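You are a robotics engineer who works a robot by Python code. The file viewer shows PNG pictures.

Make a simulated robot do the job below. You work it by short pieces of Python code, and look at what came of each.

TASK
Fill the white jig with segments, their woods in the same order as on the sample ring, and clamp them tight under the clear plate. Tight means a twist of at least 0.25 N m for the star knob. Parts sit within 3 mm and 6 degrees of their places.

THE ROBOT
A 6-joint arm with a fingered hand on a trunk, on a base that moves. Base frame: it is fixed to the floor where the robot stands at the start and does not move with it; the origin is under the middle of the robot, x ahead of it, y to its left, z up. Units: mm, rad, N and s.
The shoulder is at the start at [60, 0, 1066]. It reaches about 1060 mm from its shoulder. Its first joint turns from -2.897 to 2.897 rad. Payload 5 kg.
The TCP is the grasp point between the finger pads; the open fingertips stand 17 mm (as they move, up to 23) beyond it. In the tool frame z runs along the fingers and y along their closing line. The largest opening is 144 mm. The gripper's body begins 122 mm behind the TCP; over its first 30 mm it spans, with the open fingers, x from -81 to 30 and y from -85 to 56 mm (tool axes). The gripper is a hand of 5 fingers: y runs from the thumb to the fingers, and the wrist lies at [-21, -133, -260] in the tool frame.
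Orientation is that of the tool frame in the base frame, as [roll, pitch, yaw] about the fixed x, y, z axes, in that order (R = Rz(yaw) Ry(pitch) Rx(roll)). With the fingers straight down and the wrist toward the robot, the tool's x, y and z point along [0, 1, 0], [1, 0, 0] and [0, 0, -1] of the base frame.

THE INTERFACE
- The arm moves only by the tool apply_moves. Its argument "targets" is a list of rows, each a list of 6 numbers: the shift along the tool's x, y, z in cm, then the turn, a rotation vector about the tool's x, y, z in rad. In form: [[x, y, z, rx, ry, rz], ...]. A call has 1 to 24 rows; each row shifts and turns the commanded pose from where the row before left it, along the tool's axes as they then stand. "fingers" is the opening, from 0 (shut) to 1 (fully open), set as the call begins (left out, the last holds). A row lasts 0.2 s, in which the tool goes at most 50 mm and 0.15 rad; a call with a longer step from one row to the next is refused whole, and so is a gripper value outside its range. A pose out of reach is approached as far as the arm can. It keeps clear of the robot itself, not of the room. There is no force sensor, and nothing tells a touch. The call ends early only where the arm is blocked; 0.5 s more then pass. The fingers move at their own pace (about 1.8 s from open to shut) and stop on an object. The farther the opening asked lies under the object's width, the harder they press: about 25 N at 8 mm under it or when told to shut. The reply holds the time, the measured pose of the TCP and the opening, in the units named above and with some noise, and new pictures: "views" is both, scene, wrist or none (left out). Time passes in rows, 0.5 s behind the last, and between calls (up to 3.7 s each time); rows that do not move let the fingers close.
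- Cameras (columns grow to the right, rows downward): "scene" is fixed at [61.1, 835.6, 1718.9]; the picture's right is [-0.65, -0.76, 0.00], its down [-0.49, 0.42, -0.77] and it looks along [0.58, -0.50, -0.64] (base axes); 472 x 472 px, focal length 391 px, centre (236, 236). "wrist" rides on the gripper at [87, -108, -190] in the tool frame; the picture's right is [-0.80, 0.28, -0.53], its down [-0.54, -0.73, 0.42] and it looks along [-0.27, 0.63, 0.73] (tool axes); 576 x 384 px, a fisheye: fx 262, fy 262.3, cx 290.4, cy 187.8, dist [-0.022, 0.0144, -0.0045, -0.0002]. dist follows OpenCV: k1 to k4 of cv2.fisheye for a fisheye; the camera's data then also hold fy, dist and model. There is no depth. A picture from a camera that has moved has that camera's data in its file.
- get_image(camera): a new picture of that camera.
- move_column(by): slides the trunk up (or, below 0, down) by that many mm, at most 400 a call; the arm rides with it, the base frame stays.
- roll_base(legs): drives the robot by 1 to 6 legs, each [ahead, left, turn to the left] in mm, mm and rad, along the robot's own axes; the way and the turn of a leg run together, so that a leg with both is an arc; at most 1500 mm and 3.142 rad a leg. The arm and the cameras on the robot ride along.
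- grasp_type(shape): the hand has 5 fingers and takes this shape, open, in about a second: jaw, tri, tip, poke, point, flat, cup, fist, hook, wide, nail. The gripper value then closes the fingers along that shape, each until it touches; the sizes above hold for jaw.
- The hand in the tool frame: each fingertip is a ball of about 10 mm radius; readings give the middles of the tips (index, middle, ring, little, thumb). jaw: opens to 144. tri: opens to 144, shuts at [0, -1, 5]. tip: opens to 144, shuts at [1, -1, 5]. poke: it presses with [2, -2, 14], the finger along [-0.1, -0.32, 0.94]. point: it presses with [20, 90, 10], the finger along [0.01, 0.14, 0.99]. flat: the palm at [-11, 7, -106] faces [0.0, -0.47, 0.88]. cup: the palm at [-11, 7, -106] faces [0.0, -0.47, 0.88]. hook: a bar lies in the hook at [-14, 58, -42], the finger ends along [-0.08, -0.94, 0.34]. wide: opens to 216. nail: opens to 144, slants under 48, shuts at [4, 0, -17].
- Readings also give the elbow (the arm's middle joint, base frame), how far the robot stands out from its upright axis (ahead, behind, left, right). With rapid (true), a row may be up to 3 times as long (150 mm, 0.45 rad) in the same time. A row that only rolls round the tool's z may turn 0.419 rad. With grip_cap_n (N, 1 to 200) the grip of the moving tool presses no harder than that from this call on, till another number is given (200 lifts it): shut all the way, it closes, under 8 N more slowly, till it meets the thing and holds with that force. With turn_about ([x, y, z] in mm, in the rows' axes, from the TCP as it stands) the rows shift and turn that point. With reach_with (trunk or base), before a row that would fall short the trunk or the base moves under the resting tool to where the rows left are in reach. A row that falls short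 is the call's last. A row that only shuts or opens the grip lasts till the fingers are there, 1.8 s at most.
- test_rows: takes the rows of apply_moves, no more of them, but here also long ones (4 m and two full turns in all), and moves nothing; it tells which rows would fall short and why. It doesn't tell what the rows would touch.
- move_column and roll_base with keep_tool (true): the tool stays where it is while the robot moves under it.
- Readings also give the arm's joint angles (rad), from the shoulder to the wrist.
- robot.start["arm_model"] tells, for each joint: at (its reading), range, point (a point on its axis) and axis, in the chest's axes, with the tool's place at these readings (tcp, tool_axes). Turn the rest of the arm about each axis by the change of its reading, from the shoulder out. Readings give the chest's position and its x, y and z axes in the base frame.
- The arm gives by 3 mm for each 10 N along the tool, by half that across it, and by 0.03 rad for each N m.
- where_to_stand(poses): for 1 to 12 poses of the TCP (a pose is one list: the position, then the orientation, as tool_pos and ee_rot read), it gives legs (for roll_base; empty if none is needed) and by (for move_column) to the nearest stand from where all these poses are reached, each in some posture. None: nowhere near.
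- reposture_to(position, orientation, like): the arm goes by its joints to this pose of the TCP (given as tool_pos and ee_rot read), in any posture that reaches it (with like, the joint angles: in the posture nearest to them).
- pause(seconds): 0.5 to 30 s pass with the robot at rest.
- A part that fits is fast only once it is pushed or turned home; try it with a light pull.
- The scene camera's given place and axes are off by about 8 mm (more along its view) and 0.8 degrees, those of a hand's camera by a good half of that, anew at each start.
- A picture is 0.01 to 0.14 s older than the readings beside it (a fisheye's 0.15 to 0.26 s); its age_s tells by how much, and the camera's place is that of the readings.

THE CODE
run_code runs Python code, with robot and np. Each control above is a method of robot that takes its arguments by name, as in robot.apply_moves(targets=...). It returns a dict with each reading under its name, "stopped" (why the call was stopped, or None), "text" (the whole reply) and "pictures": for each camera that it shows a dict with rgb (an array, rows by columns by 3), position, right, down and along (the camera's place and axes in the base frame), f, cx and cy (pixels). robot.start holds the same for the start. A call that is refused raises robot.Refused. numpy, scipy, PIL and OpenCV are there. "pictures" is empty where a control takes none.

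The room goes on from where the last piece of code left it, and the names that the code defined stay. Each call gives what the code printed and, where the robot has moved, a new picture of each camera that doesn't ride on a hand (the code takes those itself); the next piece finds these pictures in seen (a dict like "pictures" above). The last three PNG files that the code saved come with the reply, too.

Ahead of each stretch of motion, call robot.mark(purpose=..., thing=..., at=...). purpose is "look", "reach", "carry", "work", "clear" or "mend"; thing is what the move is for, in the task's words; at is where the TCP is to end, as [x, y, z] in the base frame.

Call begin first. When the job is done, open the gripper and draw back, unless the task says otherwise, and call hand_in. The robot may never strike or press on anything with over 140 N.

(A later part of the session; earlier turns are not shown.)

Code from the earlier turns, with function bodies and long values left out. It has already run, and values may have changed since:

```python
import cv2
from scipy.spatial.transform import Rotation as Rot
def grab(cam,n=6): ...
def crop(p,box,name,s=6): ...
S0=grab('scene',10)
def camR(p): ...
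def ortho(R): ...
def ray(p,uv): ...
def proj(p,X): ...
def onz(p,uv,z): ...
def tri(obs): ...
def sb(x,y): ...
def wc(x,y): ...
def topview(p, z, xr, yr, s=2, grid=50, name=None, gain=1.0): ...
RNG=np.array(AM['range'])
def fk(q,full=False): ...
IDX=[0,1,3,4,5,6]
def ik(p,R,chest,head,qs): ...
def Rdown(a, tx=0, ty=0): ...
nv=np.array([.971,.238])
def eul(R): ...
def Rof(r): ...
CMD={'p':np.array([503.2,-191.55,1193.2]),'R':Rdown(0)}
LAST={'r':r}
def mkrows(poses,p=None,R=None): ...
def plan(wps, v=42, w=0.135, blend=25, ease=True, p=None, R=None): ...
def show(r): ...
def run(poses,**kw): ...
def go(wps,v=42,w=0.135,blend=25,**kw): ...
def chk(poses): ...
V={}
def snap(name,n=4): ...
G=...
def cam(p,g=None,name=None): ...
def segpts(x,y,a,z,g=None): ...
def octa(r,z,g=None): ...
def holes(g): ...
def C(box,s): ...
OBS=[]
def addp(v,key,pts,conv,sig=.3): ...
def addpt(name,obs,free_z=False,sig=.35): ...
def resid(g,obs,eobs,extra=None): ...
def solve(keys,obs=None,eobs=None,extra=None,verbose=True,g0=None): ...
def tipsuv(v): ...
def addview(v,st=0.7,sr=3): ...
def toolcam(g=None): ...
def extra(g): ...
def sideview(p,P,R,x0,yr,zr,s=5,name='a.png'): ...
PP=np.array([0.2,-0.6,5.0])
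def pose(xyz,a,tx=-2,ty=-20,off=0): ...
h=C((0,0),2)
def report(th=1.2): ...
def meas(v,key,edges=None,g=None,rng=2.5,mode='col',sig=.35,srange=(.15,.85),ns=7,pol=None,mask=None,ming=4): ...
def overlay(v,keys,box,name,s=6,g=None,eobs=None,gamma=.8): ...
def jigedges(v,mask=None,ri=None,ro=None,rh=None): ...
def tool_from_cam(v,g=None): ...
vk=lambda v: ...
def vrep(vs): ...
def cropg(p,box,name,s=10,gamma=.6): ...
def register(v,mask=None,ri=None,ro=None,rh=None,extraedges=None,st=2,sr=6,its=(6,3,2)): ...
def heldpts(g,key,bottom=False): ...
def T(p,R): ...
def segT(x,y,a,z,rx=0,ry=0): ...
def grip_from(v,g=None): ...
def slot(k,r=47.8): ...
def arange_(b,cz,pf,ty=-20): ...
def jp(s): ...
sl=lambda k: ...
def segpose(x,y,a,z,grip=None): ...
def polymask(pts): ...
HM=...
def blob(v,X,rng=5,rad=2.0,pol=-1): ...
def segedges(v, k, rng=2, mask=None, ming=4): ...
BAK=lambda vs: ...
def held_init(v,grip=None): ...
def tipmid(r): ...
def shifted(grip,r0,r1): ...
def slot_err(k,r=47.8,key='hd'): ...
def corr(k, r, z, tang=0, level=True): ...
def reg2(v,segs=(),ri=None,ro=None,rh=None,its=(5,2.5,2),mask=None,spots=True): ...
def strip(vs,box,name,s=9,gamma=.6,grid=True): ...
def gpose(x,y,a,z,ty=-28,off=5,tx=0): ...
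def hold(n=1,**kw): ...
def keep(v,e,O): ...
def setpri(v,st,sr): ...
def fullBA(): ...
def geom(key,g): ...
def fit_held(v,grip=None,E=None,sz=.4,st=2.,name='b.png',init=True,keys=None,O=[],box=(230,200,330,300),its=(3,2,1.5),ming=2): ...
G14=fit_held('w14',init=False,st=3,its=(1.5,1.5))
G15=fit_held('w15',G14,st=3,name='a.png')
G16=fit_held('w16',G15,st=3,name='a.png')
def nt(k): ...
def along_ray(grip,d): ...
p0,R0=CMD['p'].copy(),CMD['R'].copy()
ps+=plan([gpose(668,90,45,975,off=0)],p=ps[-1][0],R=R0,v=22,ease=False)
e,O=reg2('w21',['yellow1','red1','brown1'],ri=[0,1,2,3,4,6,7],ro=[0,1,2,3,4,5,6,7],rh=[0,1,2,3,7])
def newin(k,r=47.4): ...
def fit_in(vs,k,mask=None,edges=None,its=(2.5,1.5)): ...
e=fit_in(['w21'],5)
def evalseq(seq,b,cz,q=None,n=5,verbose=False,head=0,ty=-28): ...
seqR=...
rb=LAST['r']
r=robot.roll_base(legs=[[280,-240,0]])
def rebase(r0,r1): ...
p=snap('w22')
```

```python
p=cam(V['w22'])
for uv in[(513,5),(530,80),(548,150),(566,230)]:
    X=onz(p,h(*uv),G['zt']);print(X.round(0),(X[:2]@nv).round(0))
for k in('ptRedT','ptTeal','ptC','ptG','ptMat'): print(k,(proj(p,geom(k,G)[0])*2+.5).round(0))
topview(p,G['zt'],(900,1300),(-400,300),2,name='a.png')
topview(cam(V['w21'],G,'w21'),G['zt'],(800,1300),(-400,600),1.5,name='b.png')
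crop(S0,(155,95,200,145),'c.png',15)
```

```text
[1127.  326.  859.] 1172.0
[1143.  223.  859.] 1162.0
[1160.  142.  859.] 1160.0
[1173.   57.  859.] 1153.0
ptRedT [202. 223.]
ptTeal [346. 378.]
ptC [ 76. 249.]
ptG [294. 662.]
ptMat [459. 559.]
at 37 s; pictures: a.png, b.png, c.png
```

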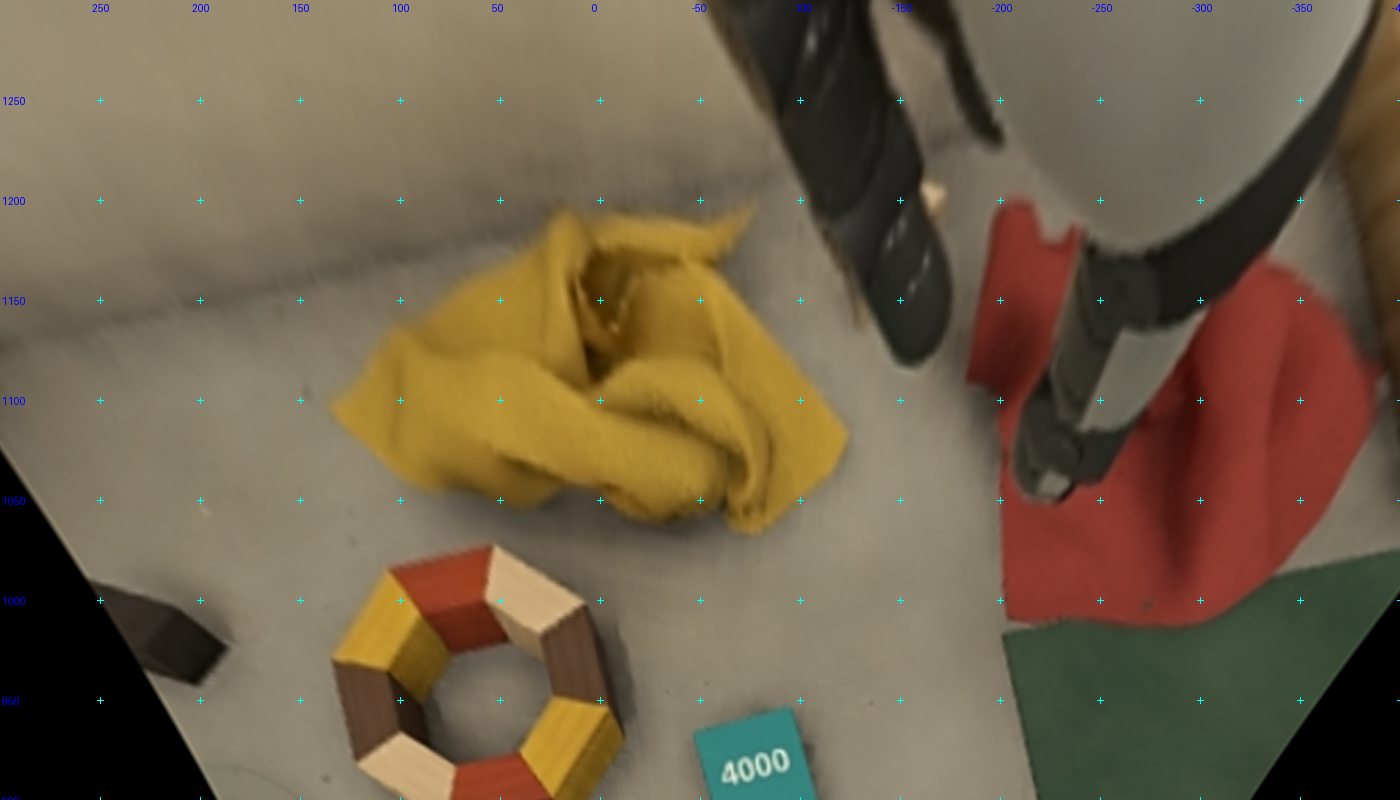

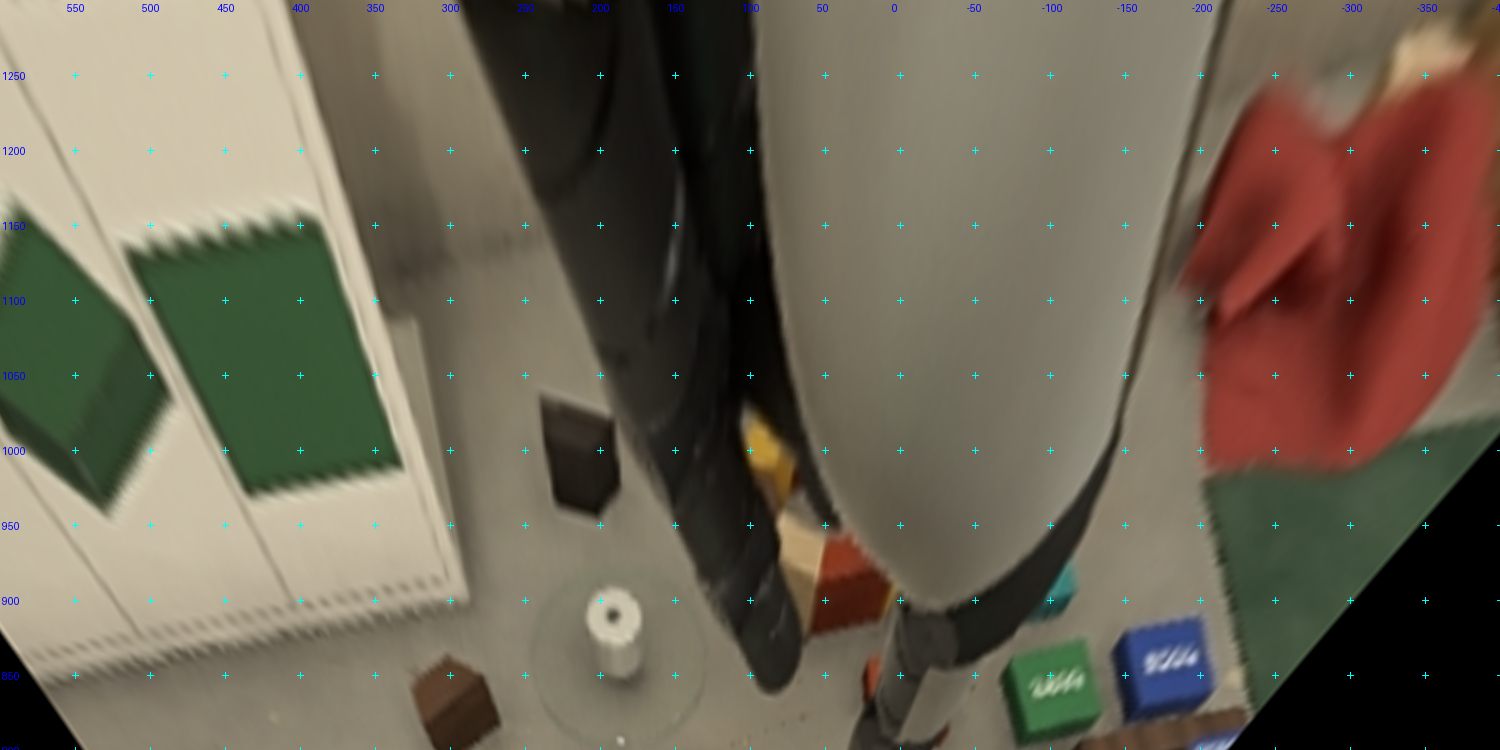

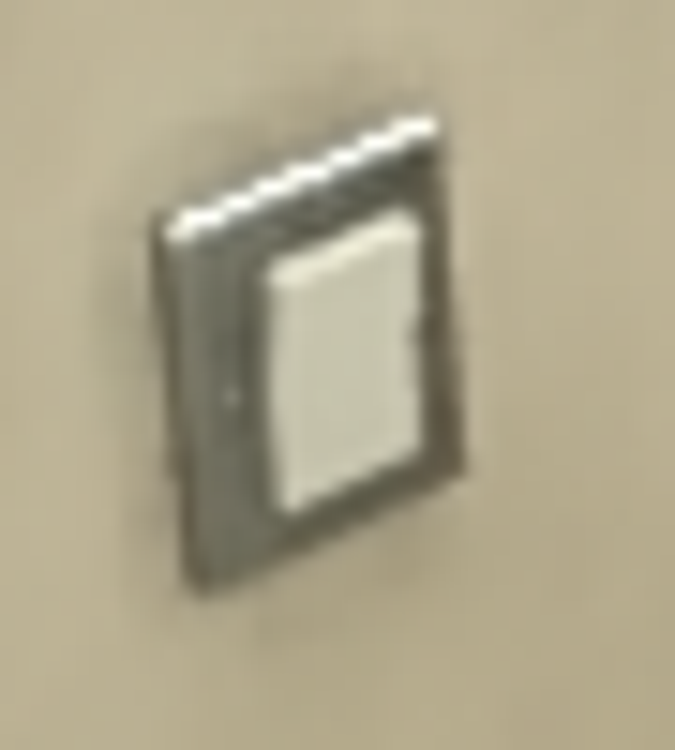

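```python
G.update(cream1x=1153.,cream1y=-141.,cream1a=222.,cream2x=1195.,cream2y=-308.,cream2a=195.)
BIAS=np.array([-1.,0.3,0.]);RB=np.array([.0,0,.0])
ps=plan([gpose(1095,-148,43,960,tx=-3),gpose(1146,-143,42,918,tx=-3)],v=40,blend=30);chk(ps)
r=run(ps,fingers=0.30);hold()
p=snap('w23');addview('w23')
overlay('w23',['cream1','cream1_b','cream2'],(180,150,380,350),'a.png',6)
# test: depth from apparent size on earlier views
for v,gr in(('w15',G15),('w16',G16),('w14',G14)):
    M=fit_held(v,gr,sz=30,st=3,name='b.png'); print(v,(M[:3,3]-gr[:3,3]).round(1))
```

```text
rows 7 max dq 0.11 max err 0.0 min|q5| 0.5 end q [-0.13  0.58  0.    1.29  0.    0.5  -0.98]
t 38.9 pos [1140.7, -138.3, 921.1] err [-1.8 -0.6 -1.4] [ 0.001  0.01  -0.002] w 40.8 q [-0.127, 0.578, 0.0, 1.3, 0.002, 0.511, -0.983] stopped None
   tips [1.5, 31.9, 6.3] [-0.4, -32.9, 5.6]
t 39.7 pos [1140.4, -140.8, 922.1] err [-2.1 -3.1 -0.4] [ 0.     0.006 -0.002] w 40.8 q [-0.127, 0.576, 0.0, 1.302, 0.009, 0.506, -0.986] stopped None
   tips [1.5, 31.9, 6.3] [-0.4, -32.9, 5.6]
pred [667.3, 99.8, 883.9, -127.6, 0.3, -2.0]
rms 0.4 n 52 hdx=666.7(2.0) hdy=99.8(0.2) hdz=884.2(1.1) hda=-127.7(0.7) hdrx=0.5(1.1) hdry=-1.9(0.7)
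w15 [ 0.2 -0.3 -0.5]
pred [667.7, 99.0, 883.0, -124.0, 0.2, -0.5]
rms 0.22 n 51 hdx=668.0(2.0) hdy=99.0(0.2) hdz=882.9(1.1) hda=-123.9(0.6) hdrx=0.1(1.0) hdry=-0.5(0.7)
w16 [-0.1  0.2  0.3]
pred [654.0, 115.6, 879.3, -93.7, -2.9, 6.0]
rms 0.37 n 52 hdx=654.2(1.7) hdy=115.7(0.9) hdz=879.1(1.4) hda=-93.7(0.7) hdrx=-2.9(0.7) hdry=5.9(0.9)
w14 [-0.1  0.1  0.2]
at 40 s; pictures: scene, a.png, b.png
```

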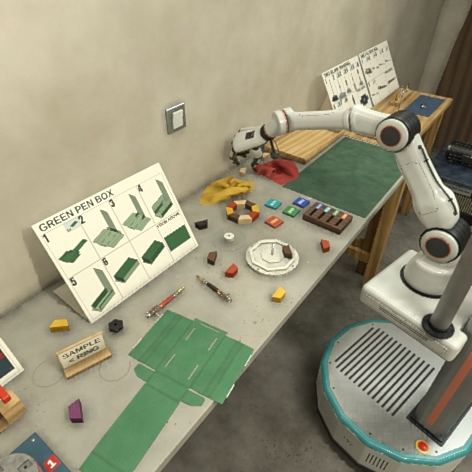

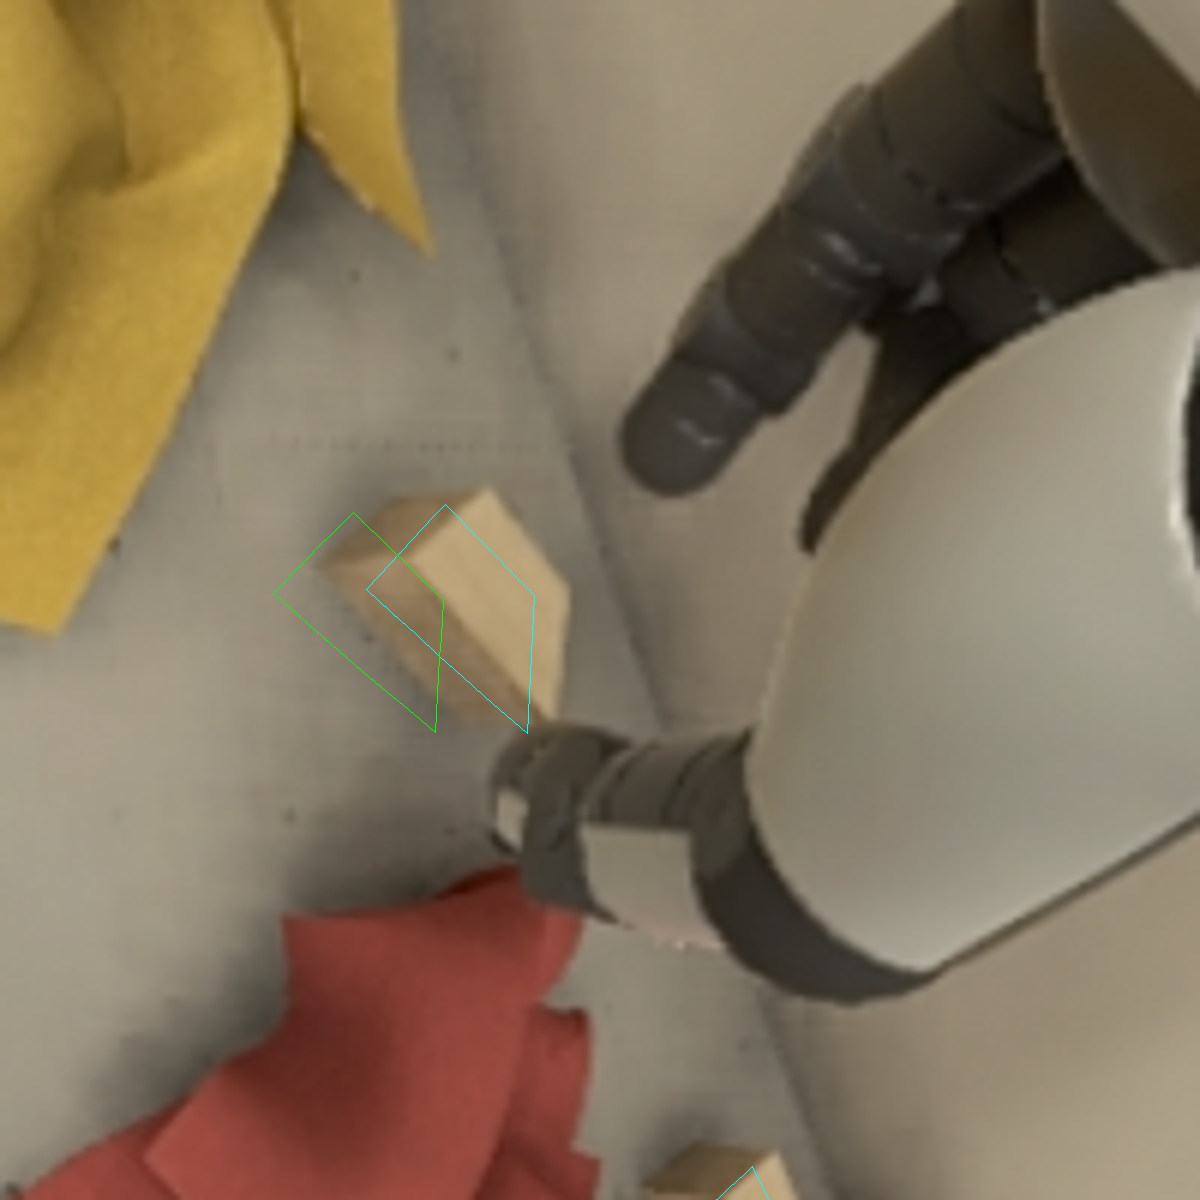

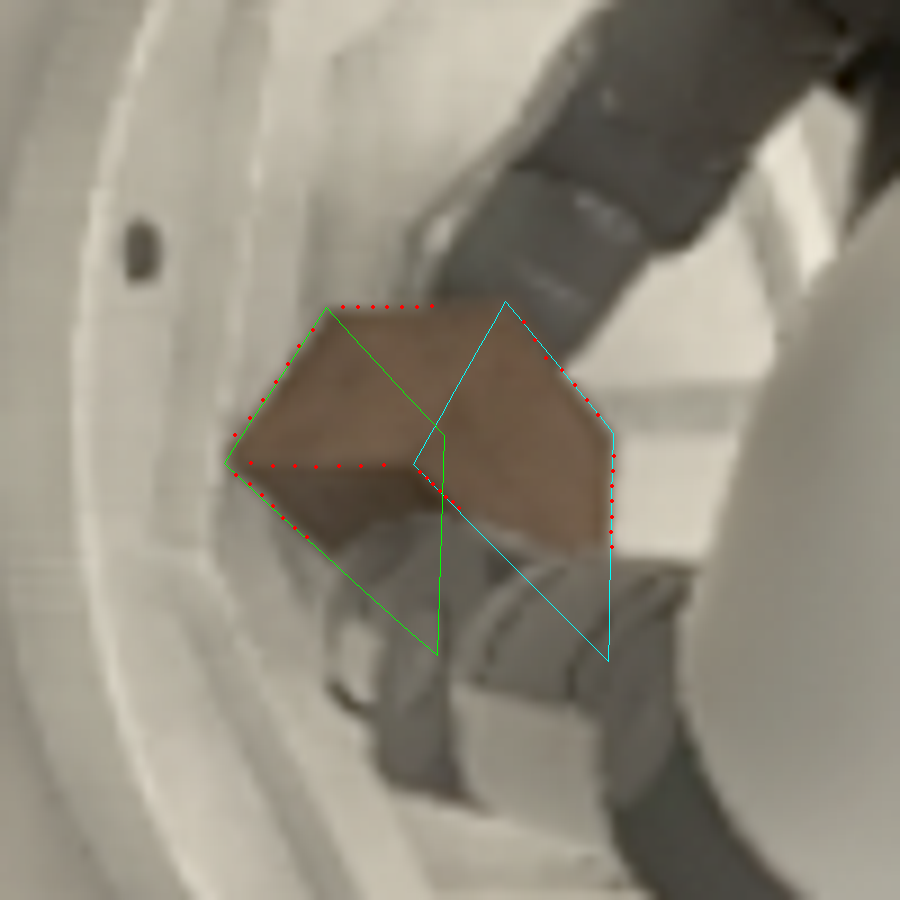

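```python
c=C((180,150),6)
def fit_loose(v,key,pts,conv,freez=False,mask=None,name='a.png',box=(200,190,330,310),rng=1.5):
    O=[(v,key+('_b' if b else ''),i,np.array(conv(*xy)),.6) for (b,i),xy in pts.items()]
    g=G; ks=[key+'x',key+'y',key+'a']
    if O: solve(ks,O,[],verbose=False)
    for rg in ((rng,) if O else (4,2.5))+(1.5,):
        e=segedges(v,key,rg,mask,ming=2.5); solve(ks,O,e,verbose=False)
    g=dict(G);solve(ks+['zt'],O,e,g0=g)
    solve(ks,O,e)
    overlay(v,[key,key+'_b'],box,name,8,eobs=e); return O,e
FM=polymask([(262,265),(275,268),(330,265),(330,330),(258,300)])
O23,e23=fit_loose('w23','cream1',{(0,0):(408,558),(0,2):(571,588),(0,3):(491,485),(1,0):(315,563),(1,3):(398,497)},c,mask=FM)
p=cam(V['w23']);nw=np.array([.977,.215])
for uv in[(445,100),(520,295),(572,460),(660,715),(815,1150)]:
    X=onz(p,c(*uv),G['zt']);print(X.round(0),(X[:2]@nw).round(0))
print(np.array([G['cream1x'],G['cream1y']])@nw)
P,R=tool_from_cam('w23');print(P-CMD['p'],P+R@PP)
```

```text
rms 0.39 n 51 cream1x=1159.5(1.5) cream1y=-140.1(0.3) cream1a=216.6(0.6) zt=862.5(1.2)
rms 0.57 n 51 cream1x=1163.8(0.2) cream1y=-140.9(0.2) cream1a=216.8(0.6)
[1203.  -48.  859.] 1165.0
[1217.  -91.  859.] 1169.0
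[1224. -128.  859.] 1168.0
[1238. -191.  859.] 1168.0
[1267. -333.  859.] 1166.0
1106.7179651583413
[-0.1363427   0.4566615  -1.26212086] [1143.49776709 -139.10946362  916.72526832]
at 40 s; pictures: a.png
```

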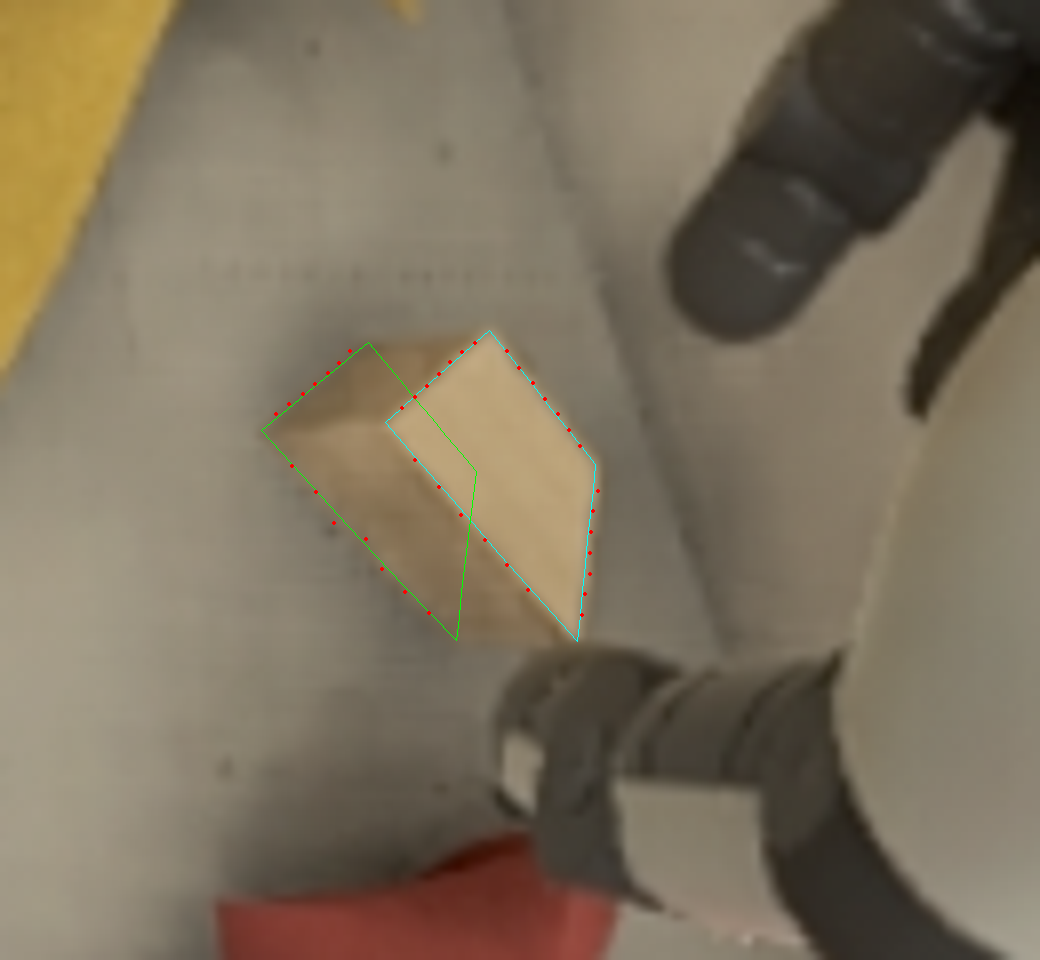

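```python
print(LAST['r']['stands out'],LAST['r']['robot x, y, heading'])
BIAS=np.array([-.1,.5,-1.3])
x,y,a=1160.7,-140.3,36.7
ps=plan([gpose(x-1,y,a,900,tx=-5),gpose(x,y,a,878.3,tx=-5)],v=16,blend=8);chk(ps)
r=run(ps);r=hold();print(r['stands out'])
p=snap('w24');addview('w24')
FM=polymask([(260,270),(275,262),(330,262),(330,330),(258,300)])|polymask([(278,205),(310,190),(315,225),(295,236),(280,232)])
G['cream1x']=1162.
O24,e24=fit_loose('w24','cream1',{},None,mask=FM,box=(220,190,340,310))
P,R=tool_from_cam('w24');print(P-CMD['p'],P+R@PP)
```

```text
[914.0, 319.0, 319.0, 319.0] [279.7, -238.7, -0.002]
rows 4 max dq 0.18 max err 0.0 min|q5| 0.38 end q [-0.15  0.64  0.    1.31 -0.16  0.38 -0.68]
t 40.9 pos [1154.6, -138.0, 883.0] err [-2.1 -3.1 -1.1] [ 0.    -0.001  0.   ] w 40.8 q [-0.148, 0.634, 0.0, 1.319, -0.141, 0.374, -0.698] stopped None
   tips [1.5, 31.9, 6.3] [-0.4, -32.9, 5.6]
t 41.2 pos [1154.5, -138.1, 883.0] err [-2.2 -3.2 -1.1] [ 0.    -0.001  0.   ] w 40.8 q [-0.148, 0.634, 0.0, 1.319, -0.14, 0.374, -0.7] stopped None
   tips [1.5, 31.9, 6.3] [-0.4, -32.9, 5.6]
[927.0, 319.0, 319.0, 319.0]
rms 0.37 n 31 cream1x=1158.5(1.8) cream1y=-139.9(0.5) cream1a=217.1(1.1) zt=860.6(1.2)
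rms 0.44 n 31 cream1x=1160.9(0.2) cream1y=-140.5(0.2) cream1a=217.6(1.1)
[-0.08262801 -0.24161402 -0.92908074] [1157.73816105 -137.0213773   878.6685093 ]
at 41 s; pictures: scene, a.png
```

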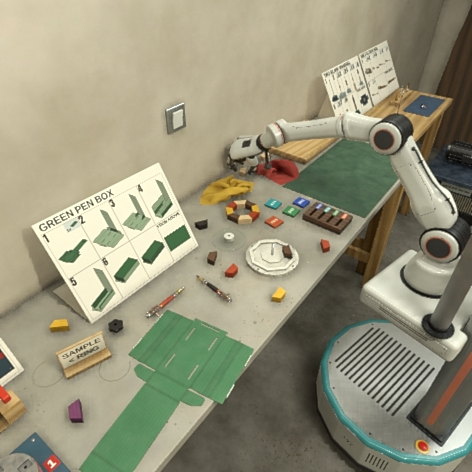

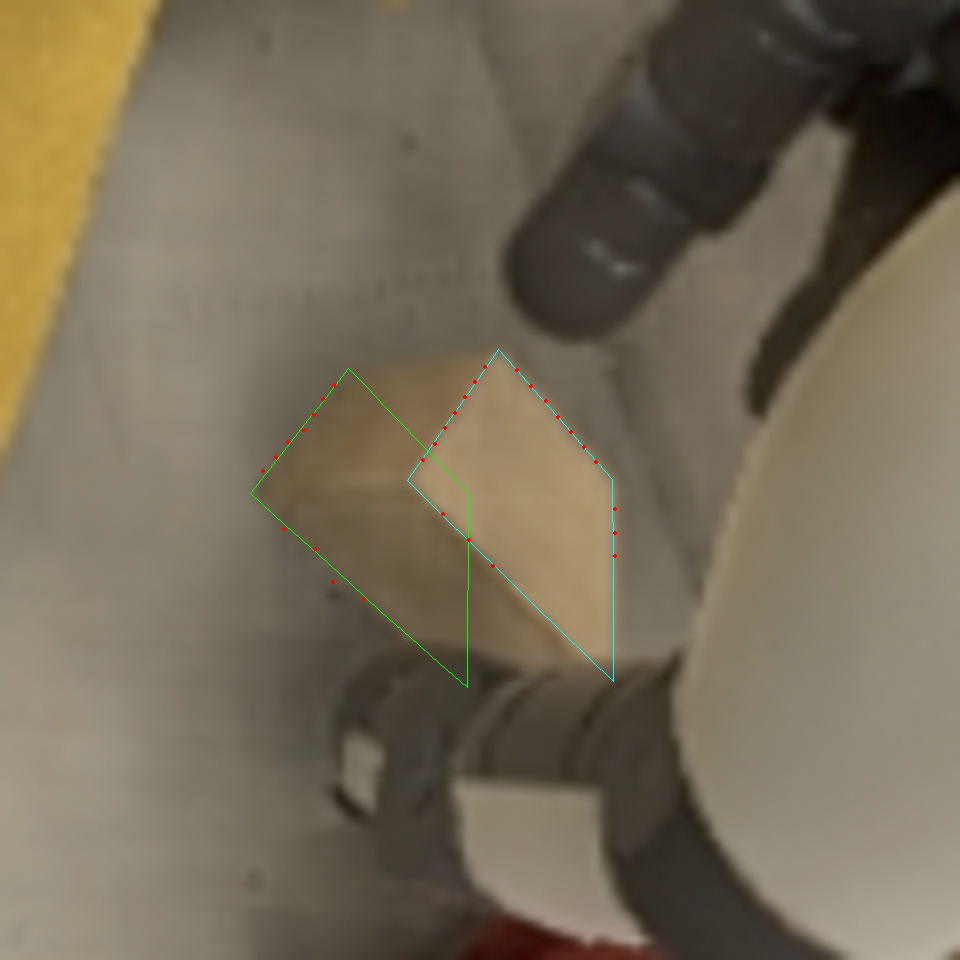

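```python
Rh=Rdown(37)
r=run([(CMD['p']+Rh[:,0]*1.8-Rh[:,1]*1.+[0,0,-2],CMD['R'])]);r=hold(1,fingers=0.125);r=hold()
p=snap('w25');addview('w25')
G.update(hdx=1159.5,hdy=-140.2,hda=217.,hdz=860.2,hdrx=0.,hdry=0.)
ECR={'hd':[(0,.03,.3),(1,.5,.9),2,3],'hd_b':[(0,.05,.35),3],'hd_v03':[0,(2,.1,.6)]}
G25=fit_held('w25',init=False,E=ECR,sz=1.,st=2,its=(4,2.5,1.5),name='a.png');print(G25.round(2),tipmid(r))
```

```text
t 41.7 pos [1152.6, -135.5, 883.2] err [-2.2 -1.4  1.1] [ 0.    -0.001  0.   ] w 40.8 q [-0.15, 0.627, 0.0, 1.335, -0.145, 0.365, -0.688] stopped None
   tips [1.5, 31.9, 6.3] [-0.4, -32.9, 5.6]
t 43.0 pos [1152.9, -135.5, 883.5] err [-1.9 -1.4  1.4] [-0.002  0.     0.   ] w 20.7 q [-0.15, 0.628, 0.0, 1.333, -0.145, 0.365, -0.689] stopped None
   tips [1.1, 18.8, 5.0] [0.1, -19.8, 4.3]
t 43.7 pos [1152.9, -135.5, 883.6] err [-1.9 -1.4  1.5] [-0.002  0.     0.   ] w 20.0 q [-0.15, 0.628, 0.0, 1.333, -0.145, 0.365, -0.689] stopped None
   tips [1.0, 20.0, 6.6] [-0.1, -20.9, 4.2]
rms 0.55 n 59 hdx=1160.8(1.2) hdy=-140.9(0.3) hdz=859.7(0.7) hda=218.0(0.6) hdrx=0.6(0.5) hdry=0.1(0.5)
[[-0.06 -0.88 -0.48 -2.57]
 [-1.    0.02  0.08  0.19]
 [-0.06  0.48 -0.88 15.34]
 [ 0.    0.    0.    1.  ]] [ 0.45 -0.45  5.4 ]
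at 44 s; pictures: scene, a.png
```

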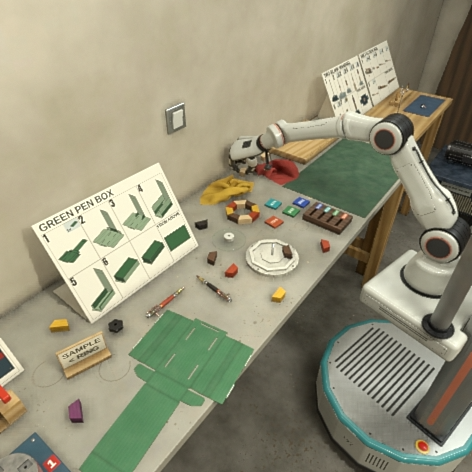

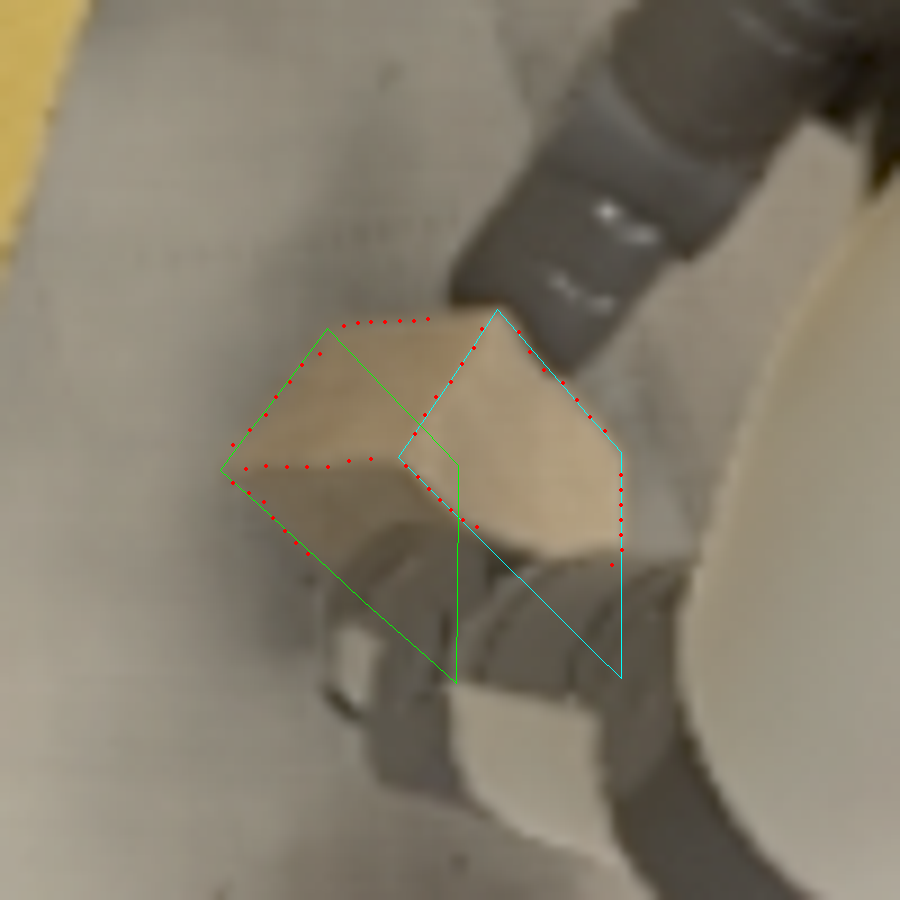

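```python
BIAS=np.array([-1.,0.,0.])
def slotpose(k,r,z,grip,tang=0,da=0):
    x,y,a=slot(k,r); x-=tang*np.sin(np.radians(a)); y+=tang*np.cos(np.radians(a)); return segpose(x,y,a+da,z,grip)
robot.mark(purpose='carry',thing='cream segment',at=[float(v) for v in slotpose(6,47.4,G['zf'],G25)[0].round()])
p0,R0=CMD['p'].copy(),CMD['R'].copy()
ps=[(p0+[-1,0,7],R0),(p0+[-5,-1,22],R0)]
ps+=plan([(p0+[-30,-3,55],R0),segpose(900,-40,250,940,G25),slotpose(6,66,925,G25,da=-3),slotpose(6,48.5,899,G25,tang=1.5)],p=ps[-1][0],R=R0,blend=40)
chk(ps)
r=run(ps);r=hold(2)
p=snap('w26'); addview('w26')
overlay('w26',['ri','ro','rh','hole','stud','in5'],(120,60,440,344),'a.png',4)
```

```text
rows 16 max dq 0.24 max err 0.0 min|q5| 0.38 end q [-0.51 -0.25  0.    2.35  0.89  0.72 -2.37]
t 48.2 pos [695.3, 88.2, 923.4] err [-1.6 -1.5  1.6] [ 0.     0.004 -0.   ] w 19.2 q [-0.51, -0.257, 0.0, 2.346, 0.873, 0.728, -2.356] stopped None
   tips [1.0, 20.0, 6.6] [-0.1, -20.9, 4.2]
t 49.1 pos [695.2, 88.2, 923.6] err [-1.7 -1.5  1.8] [ 0.     0.004 -0.   ] w 17.9 q [-0.51, -0.258, 0.0, 2.346, 0.873, 0.726, -2.356] stopped None
   tips [1.0, 20.0, 6.6] [0.1, -21.1, 4.9]
at 49 s; pictures: scene, a.png
```

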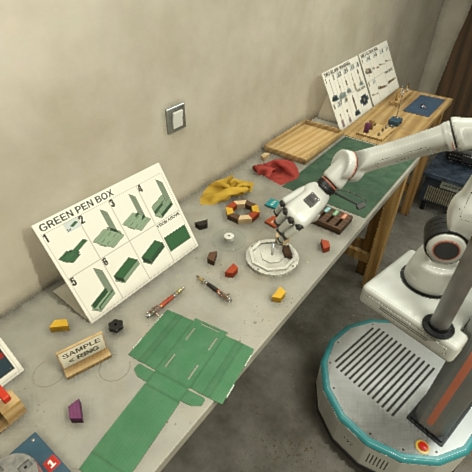

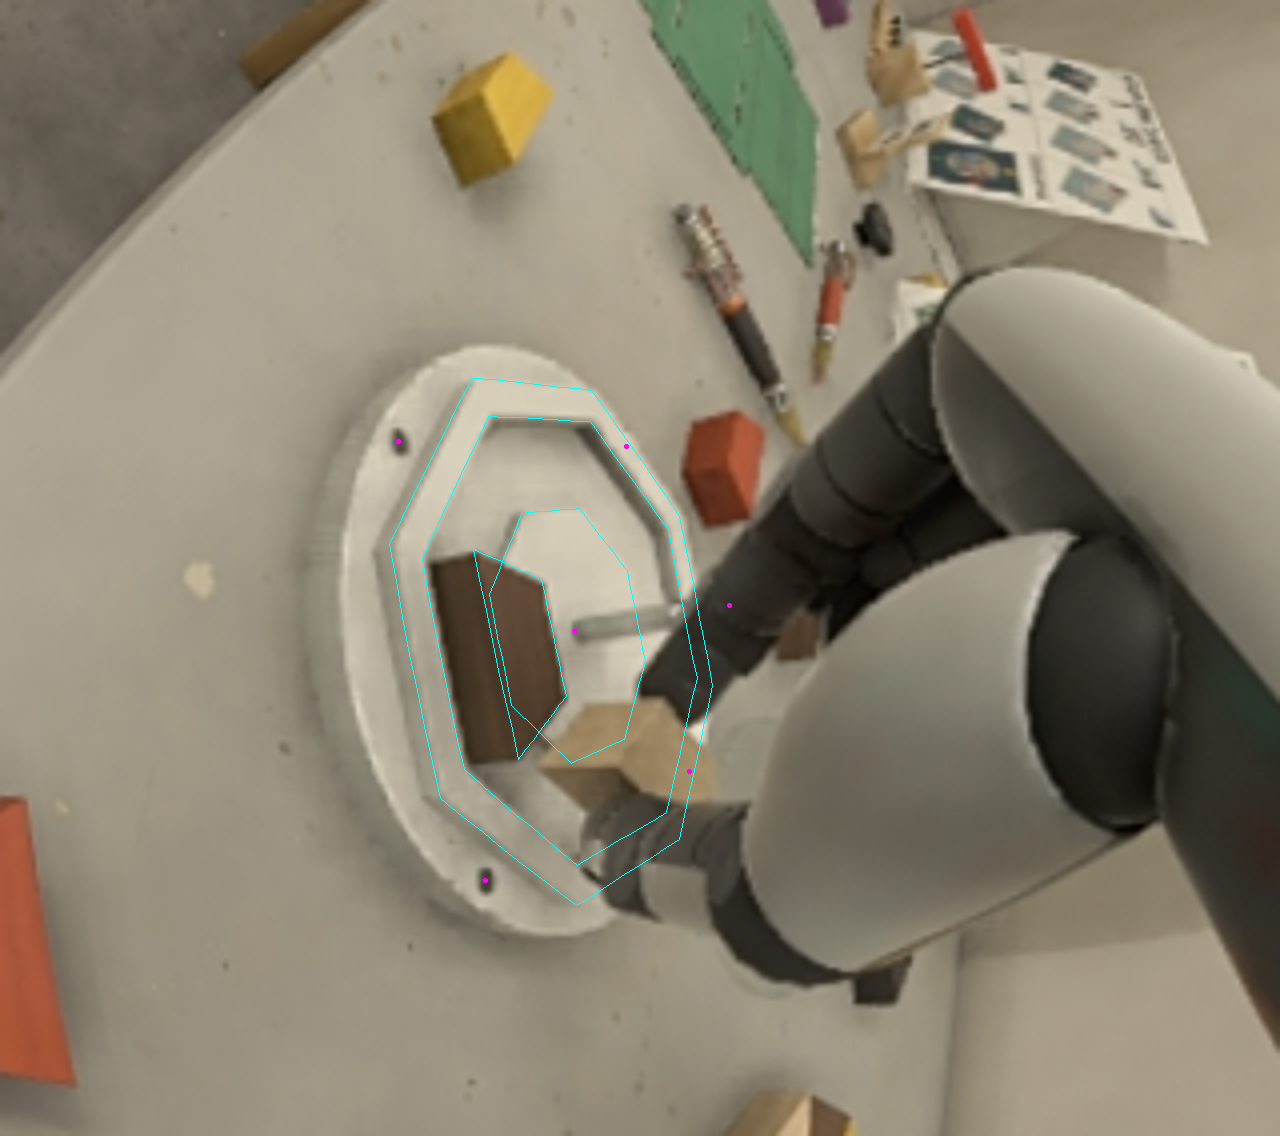

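```python
PLACED=[5]
def segmask(v,keys,dil=2):
    m=np.zeros((384,576),np.uint8);p=cam(V[v],G,v)
    for k in keys:
        uv=proj(p,np.r_[geom(k,G),geom(k+'_b',G)]); cv2.fillConvexPoly(m,cv2.convexHull(uv.round().astype(np.int32)),1)
    return cv2.dilate(m,np.ones((2*dil+1,2*dil+1),np.uint8))>0
LOOSESEG=['yellow1','red1','brown1','red2']
def reg3(v,its=(4,2.5,2),mask=None,useplaced=True):
    addview(v,2,6); base=HM if mask is None else mask
    for rng in its:
        m=base|segmask(v,['in%d'%k for k in PLACED])
        e=meas(v,'ri',pol=1,mask=m,rng=rng)+meas(v,'ro',pol=-1,mask=m,rng=rng)+meas(v,'rh',pol=-1,mask=m,ming=3,rng=rng)
        for k in LOOSESEG: e+=segedges(v,k,rng,m)
        O=[]
        if rng<3:
            for k,pol,rad in[('ptA',1,3),('ptK',-1,1.3),('ptJ',-1,1.3),('ptC',-1,1.5),('ptB',-1,2)]:
                uv=blob(v,geom(k,G)[0],3,rad,pol)
                if uv is not None and not m[int(uv[1]),int(uv[0])]: O.append((v,k,0,uv,.5))
        s=solve(vk(v),O+[o for o in OBS if o[0]==v],e,verbose=False)
    print(v,'rms',np.sqrt(np.mean(s.fun**2)).round(2),len(s.fun),[o[1] for o in O]); vrep([v]); keep(v,e,O); return e,O
e,O=reg3('w26');fit_in(['w21','w26'],5,edges=[0,2,3,1])
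G26=fit_held('w26',G25,E=ECR,sz=.7,st=2,name='a.png');slot_err(6,47.4);print(G26[:3,3].round(1))
def ssnap(n):
    V[n]=grab('scene',10);addview(n,.01,.01)
ssnap('s26');overlay('s26',['hd','hd_b','in5','ri'],(255,215,310,275),'b.png',18)
```

```text
w26 rms 0.69 223 ['ptA', 'ptK', 'ptJ', 'ptC']
w26 [-1.2, -1.3, -1.0, -4.9, 2.9, -1.0] tool-cmd [-1.9 -1.1  1.6] [ 0.0004  0.0032 -0.0025] read-cmd [-1.7 -1.5  1.8]
rms 0.71 n 49 slot 5 radial -0.4 tang -0.4 yaw 1.3 above floor 0.0
pred [704.1, 91.6, 900.6, -77.8, 0.0, 0.2]
rms 0.75 n 58 hdx=703.3(0.6) hdy=90.8(0.7) hdz=900.7(0.6) hda=-77.7(0.6) hdrx=1.8(0.6) hdry=2.5(0.6)
slot 6 radial 2.6 tang -0.6 yaw 0.0 above floor 27.1
[-1.8 -0.4 14.7]
at 49 s; pictures: a.png, b.png
```

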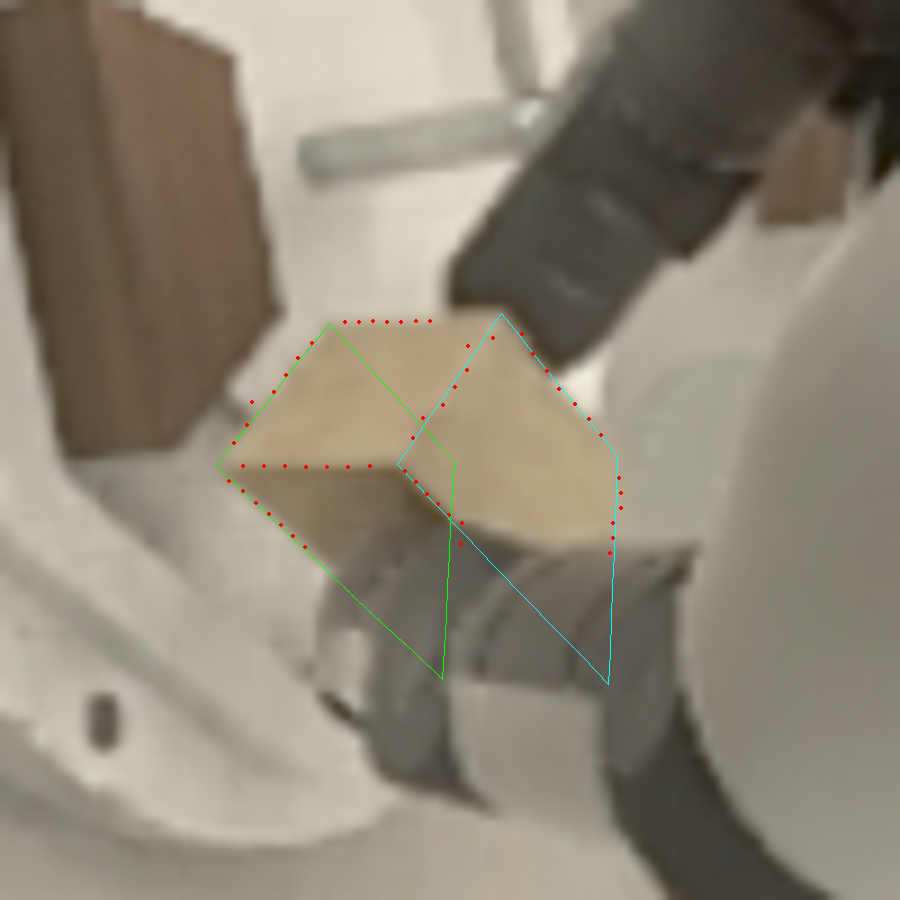

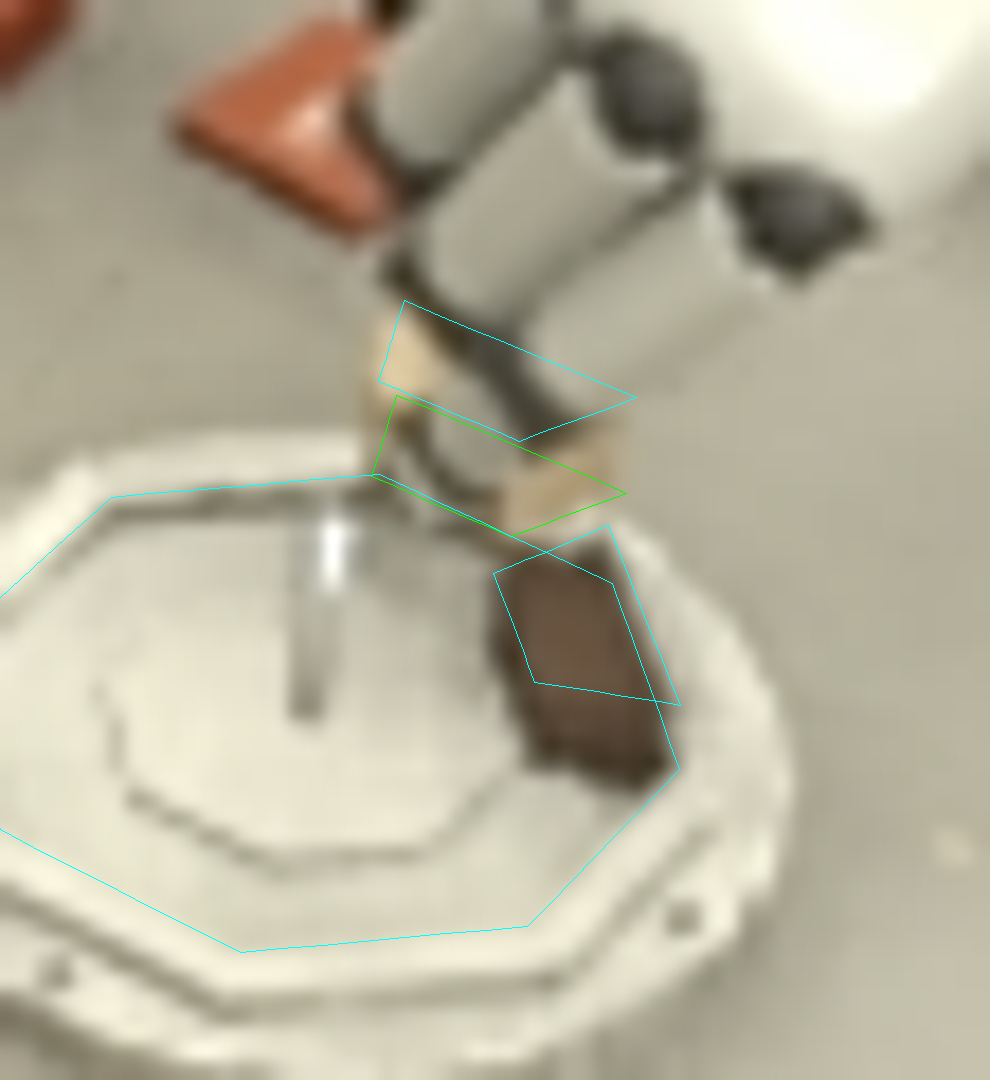

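```python
ta=corr(6,48.2,897.5,tang=2.);tb=corr(6,48.0,883.,tang=1.6)
r=run([ta,((ta[0]+tb[0])/2,tb[1]),tb]);hold()
p=snap('w27');e,O=reg3('w27')
ECR2={'hd':[(0,.03,.25),(1,.5,.85),2],'hd_b':[(0,.05,.35)],'hd_v03':[0,(2,.3,.7)]}
G27=fit_held('w27',G26,E=ECR2,sz=.5,st=2,name='a.png');slot_err(6,47.4);print(G27[:3,3].round(1))
overlay('w27',['ri','rh','hd_b','in5'],(210,180,330,300),'b.png',9,gamma=.7)
```

```text
t 50.2 pos [695.8, 92.0, 905.3] err [-2.4 -0.4  1.5] [-0.001  0.002  0.001] w 18.9 q [-0.55, -0.239, 0.0, 2.375, 0.932, 0.623, -2.393] stopped None
   tips [1.0, 20.0, 6.6] [-0.7, -21.3, 4.0]
t 50.9 pos [695.3, 92.1, 905.6] err [-2.9 -0.3  1.8] [-0.001  0.002  0.001] w 20.0 q [-0.552, -0.241, 0.0, 2.375, 0.93, 0.623, -2.389] stopped None
   tips [1.0, 20.0, 6.6] [-0.7, -21.3, 4.0]
w27 rms 0.75 193 ['ptA', 'ptK', 'ptJ', 'ptC']
w27 [-1.8, -0.6, -1.4, -3.8, 4.0, -0.7] tool-cmd [-1.3 -0.9  1.1] [ 0.0024 -0.0005 -0.002 ] read-cmd [-2.9 -0.3  1.8]
pred [705.8, 93.5, 882.5, -77.6, 0.1, -0.2]
rms 1.07 n 41 hdx=706.3(0.6) hdy=92.9(0.6) hdz=882.6(0.5) hda=-80.6(0.7) hdrx=-1.4(0.7) hdry=-1.1(0.8)
slot 6 radial 1.2 tang 2.7 yaw -2.9 above floor 9.1
[-2.2 -1.1 14.8]
at 51 s; pictures: scene, a.png, b.png
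```

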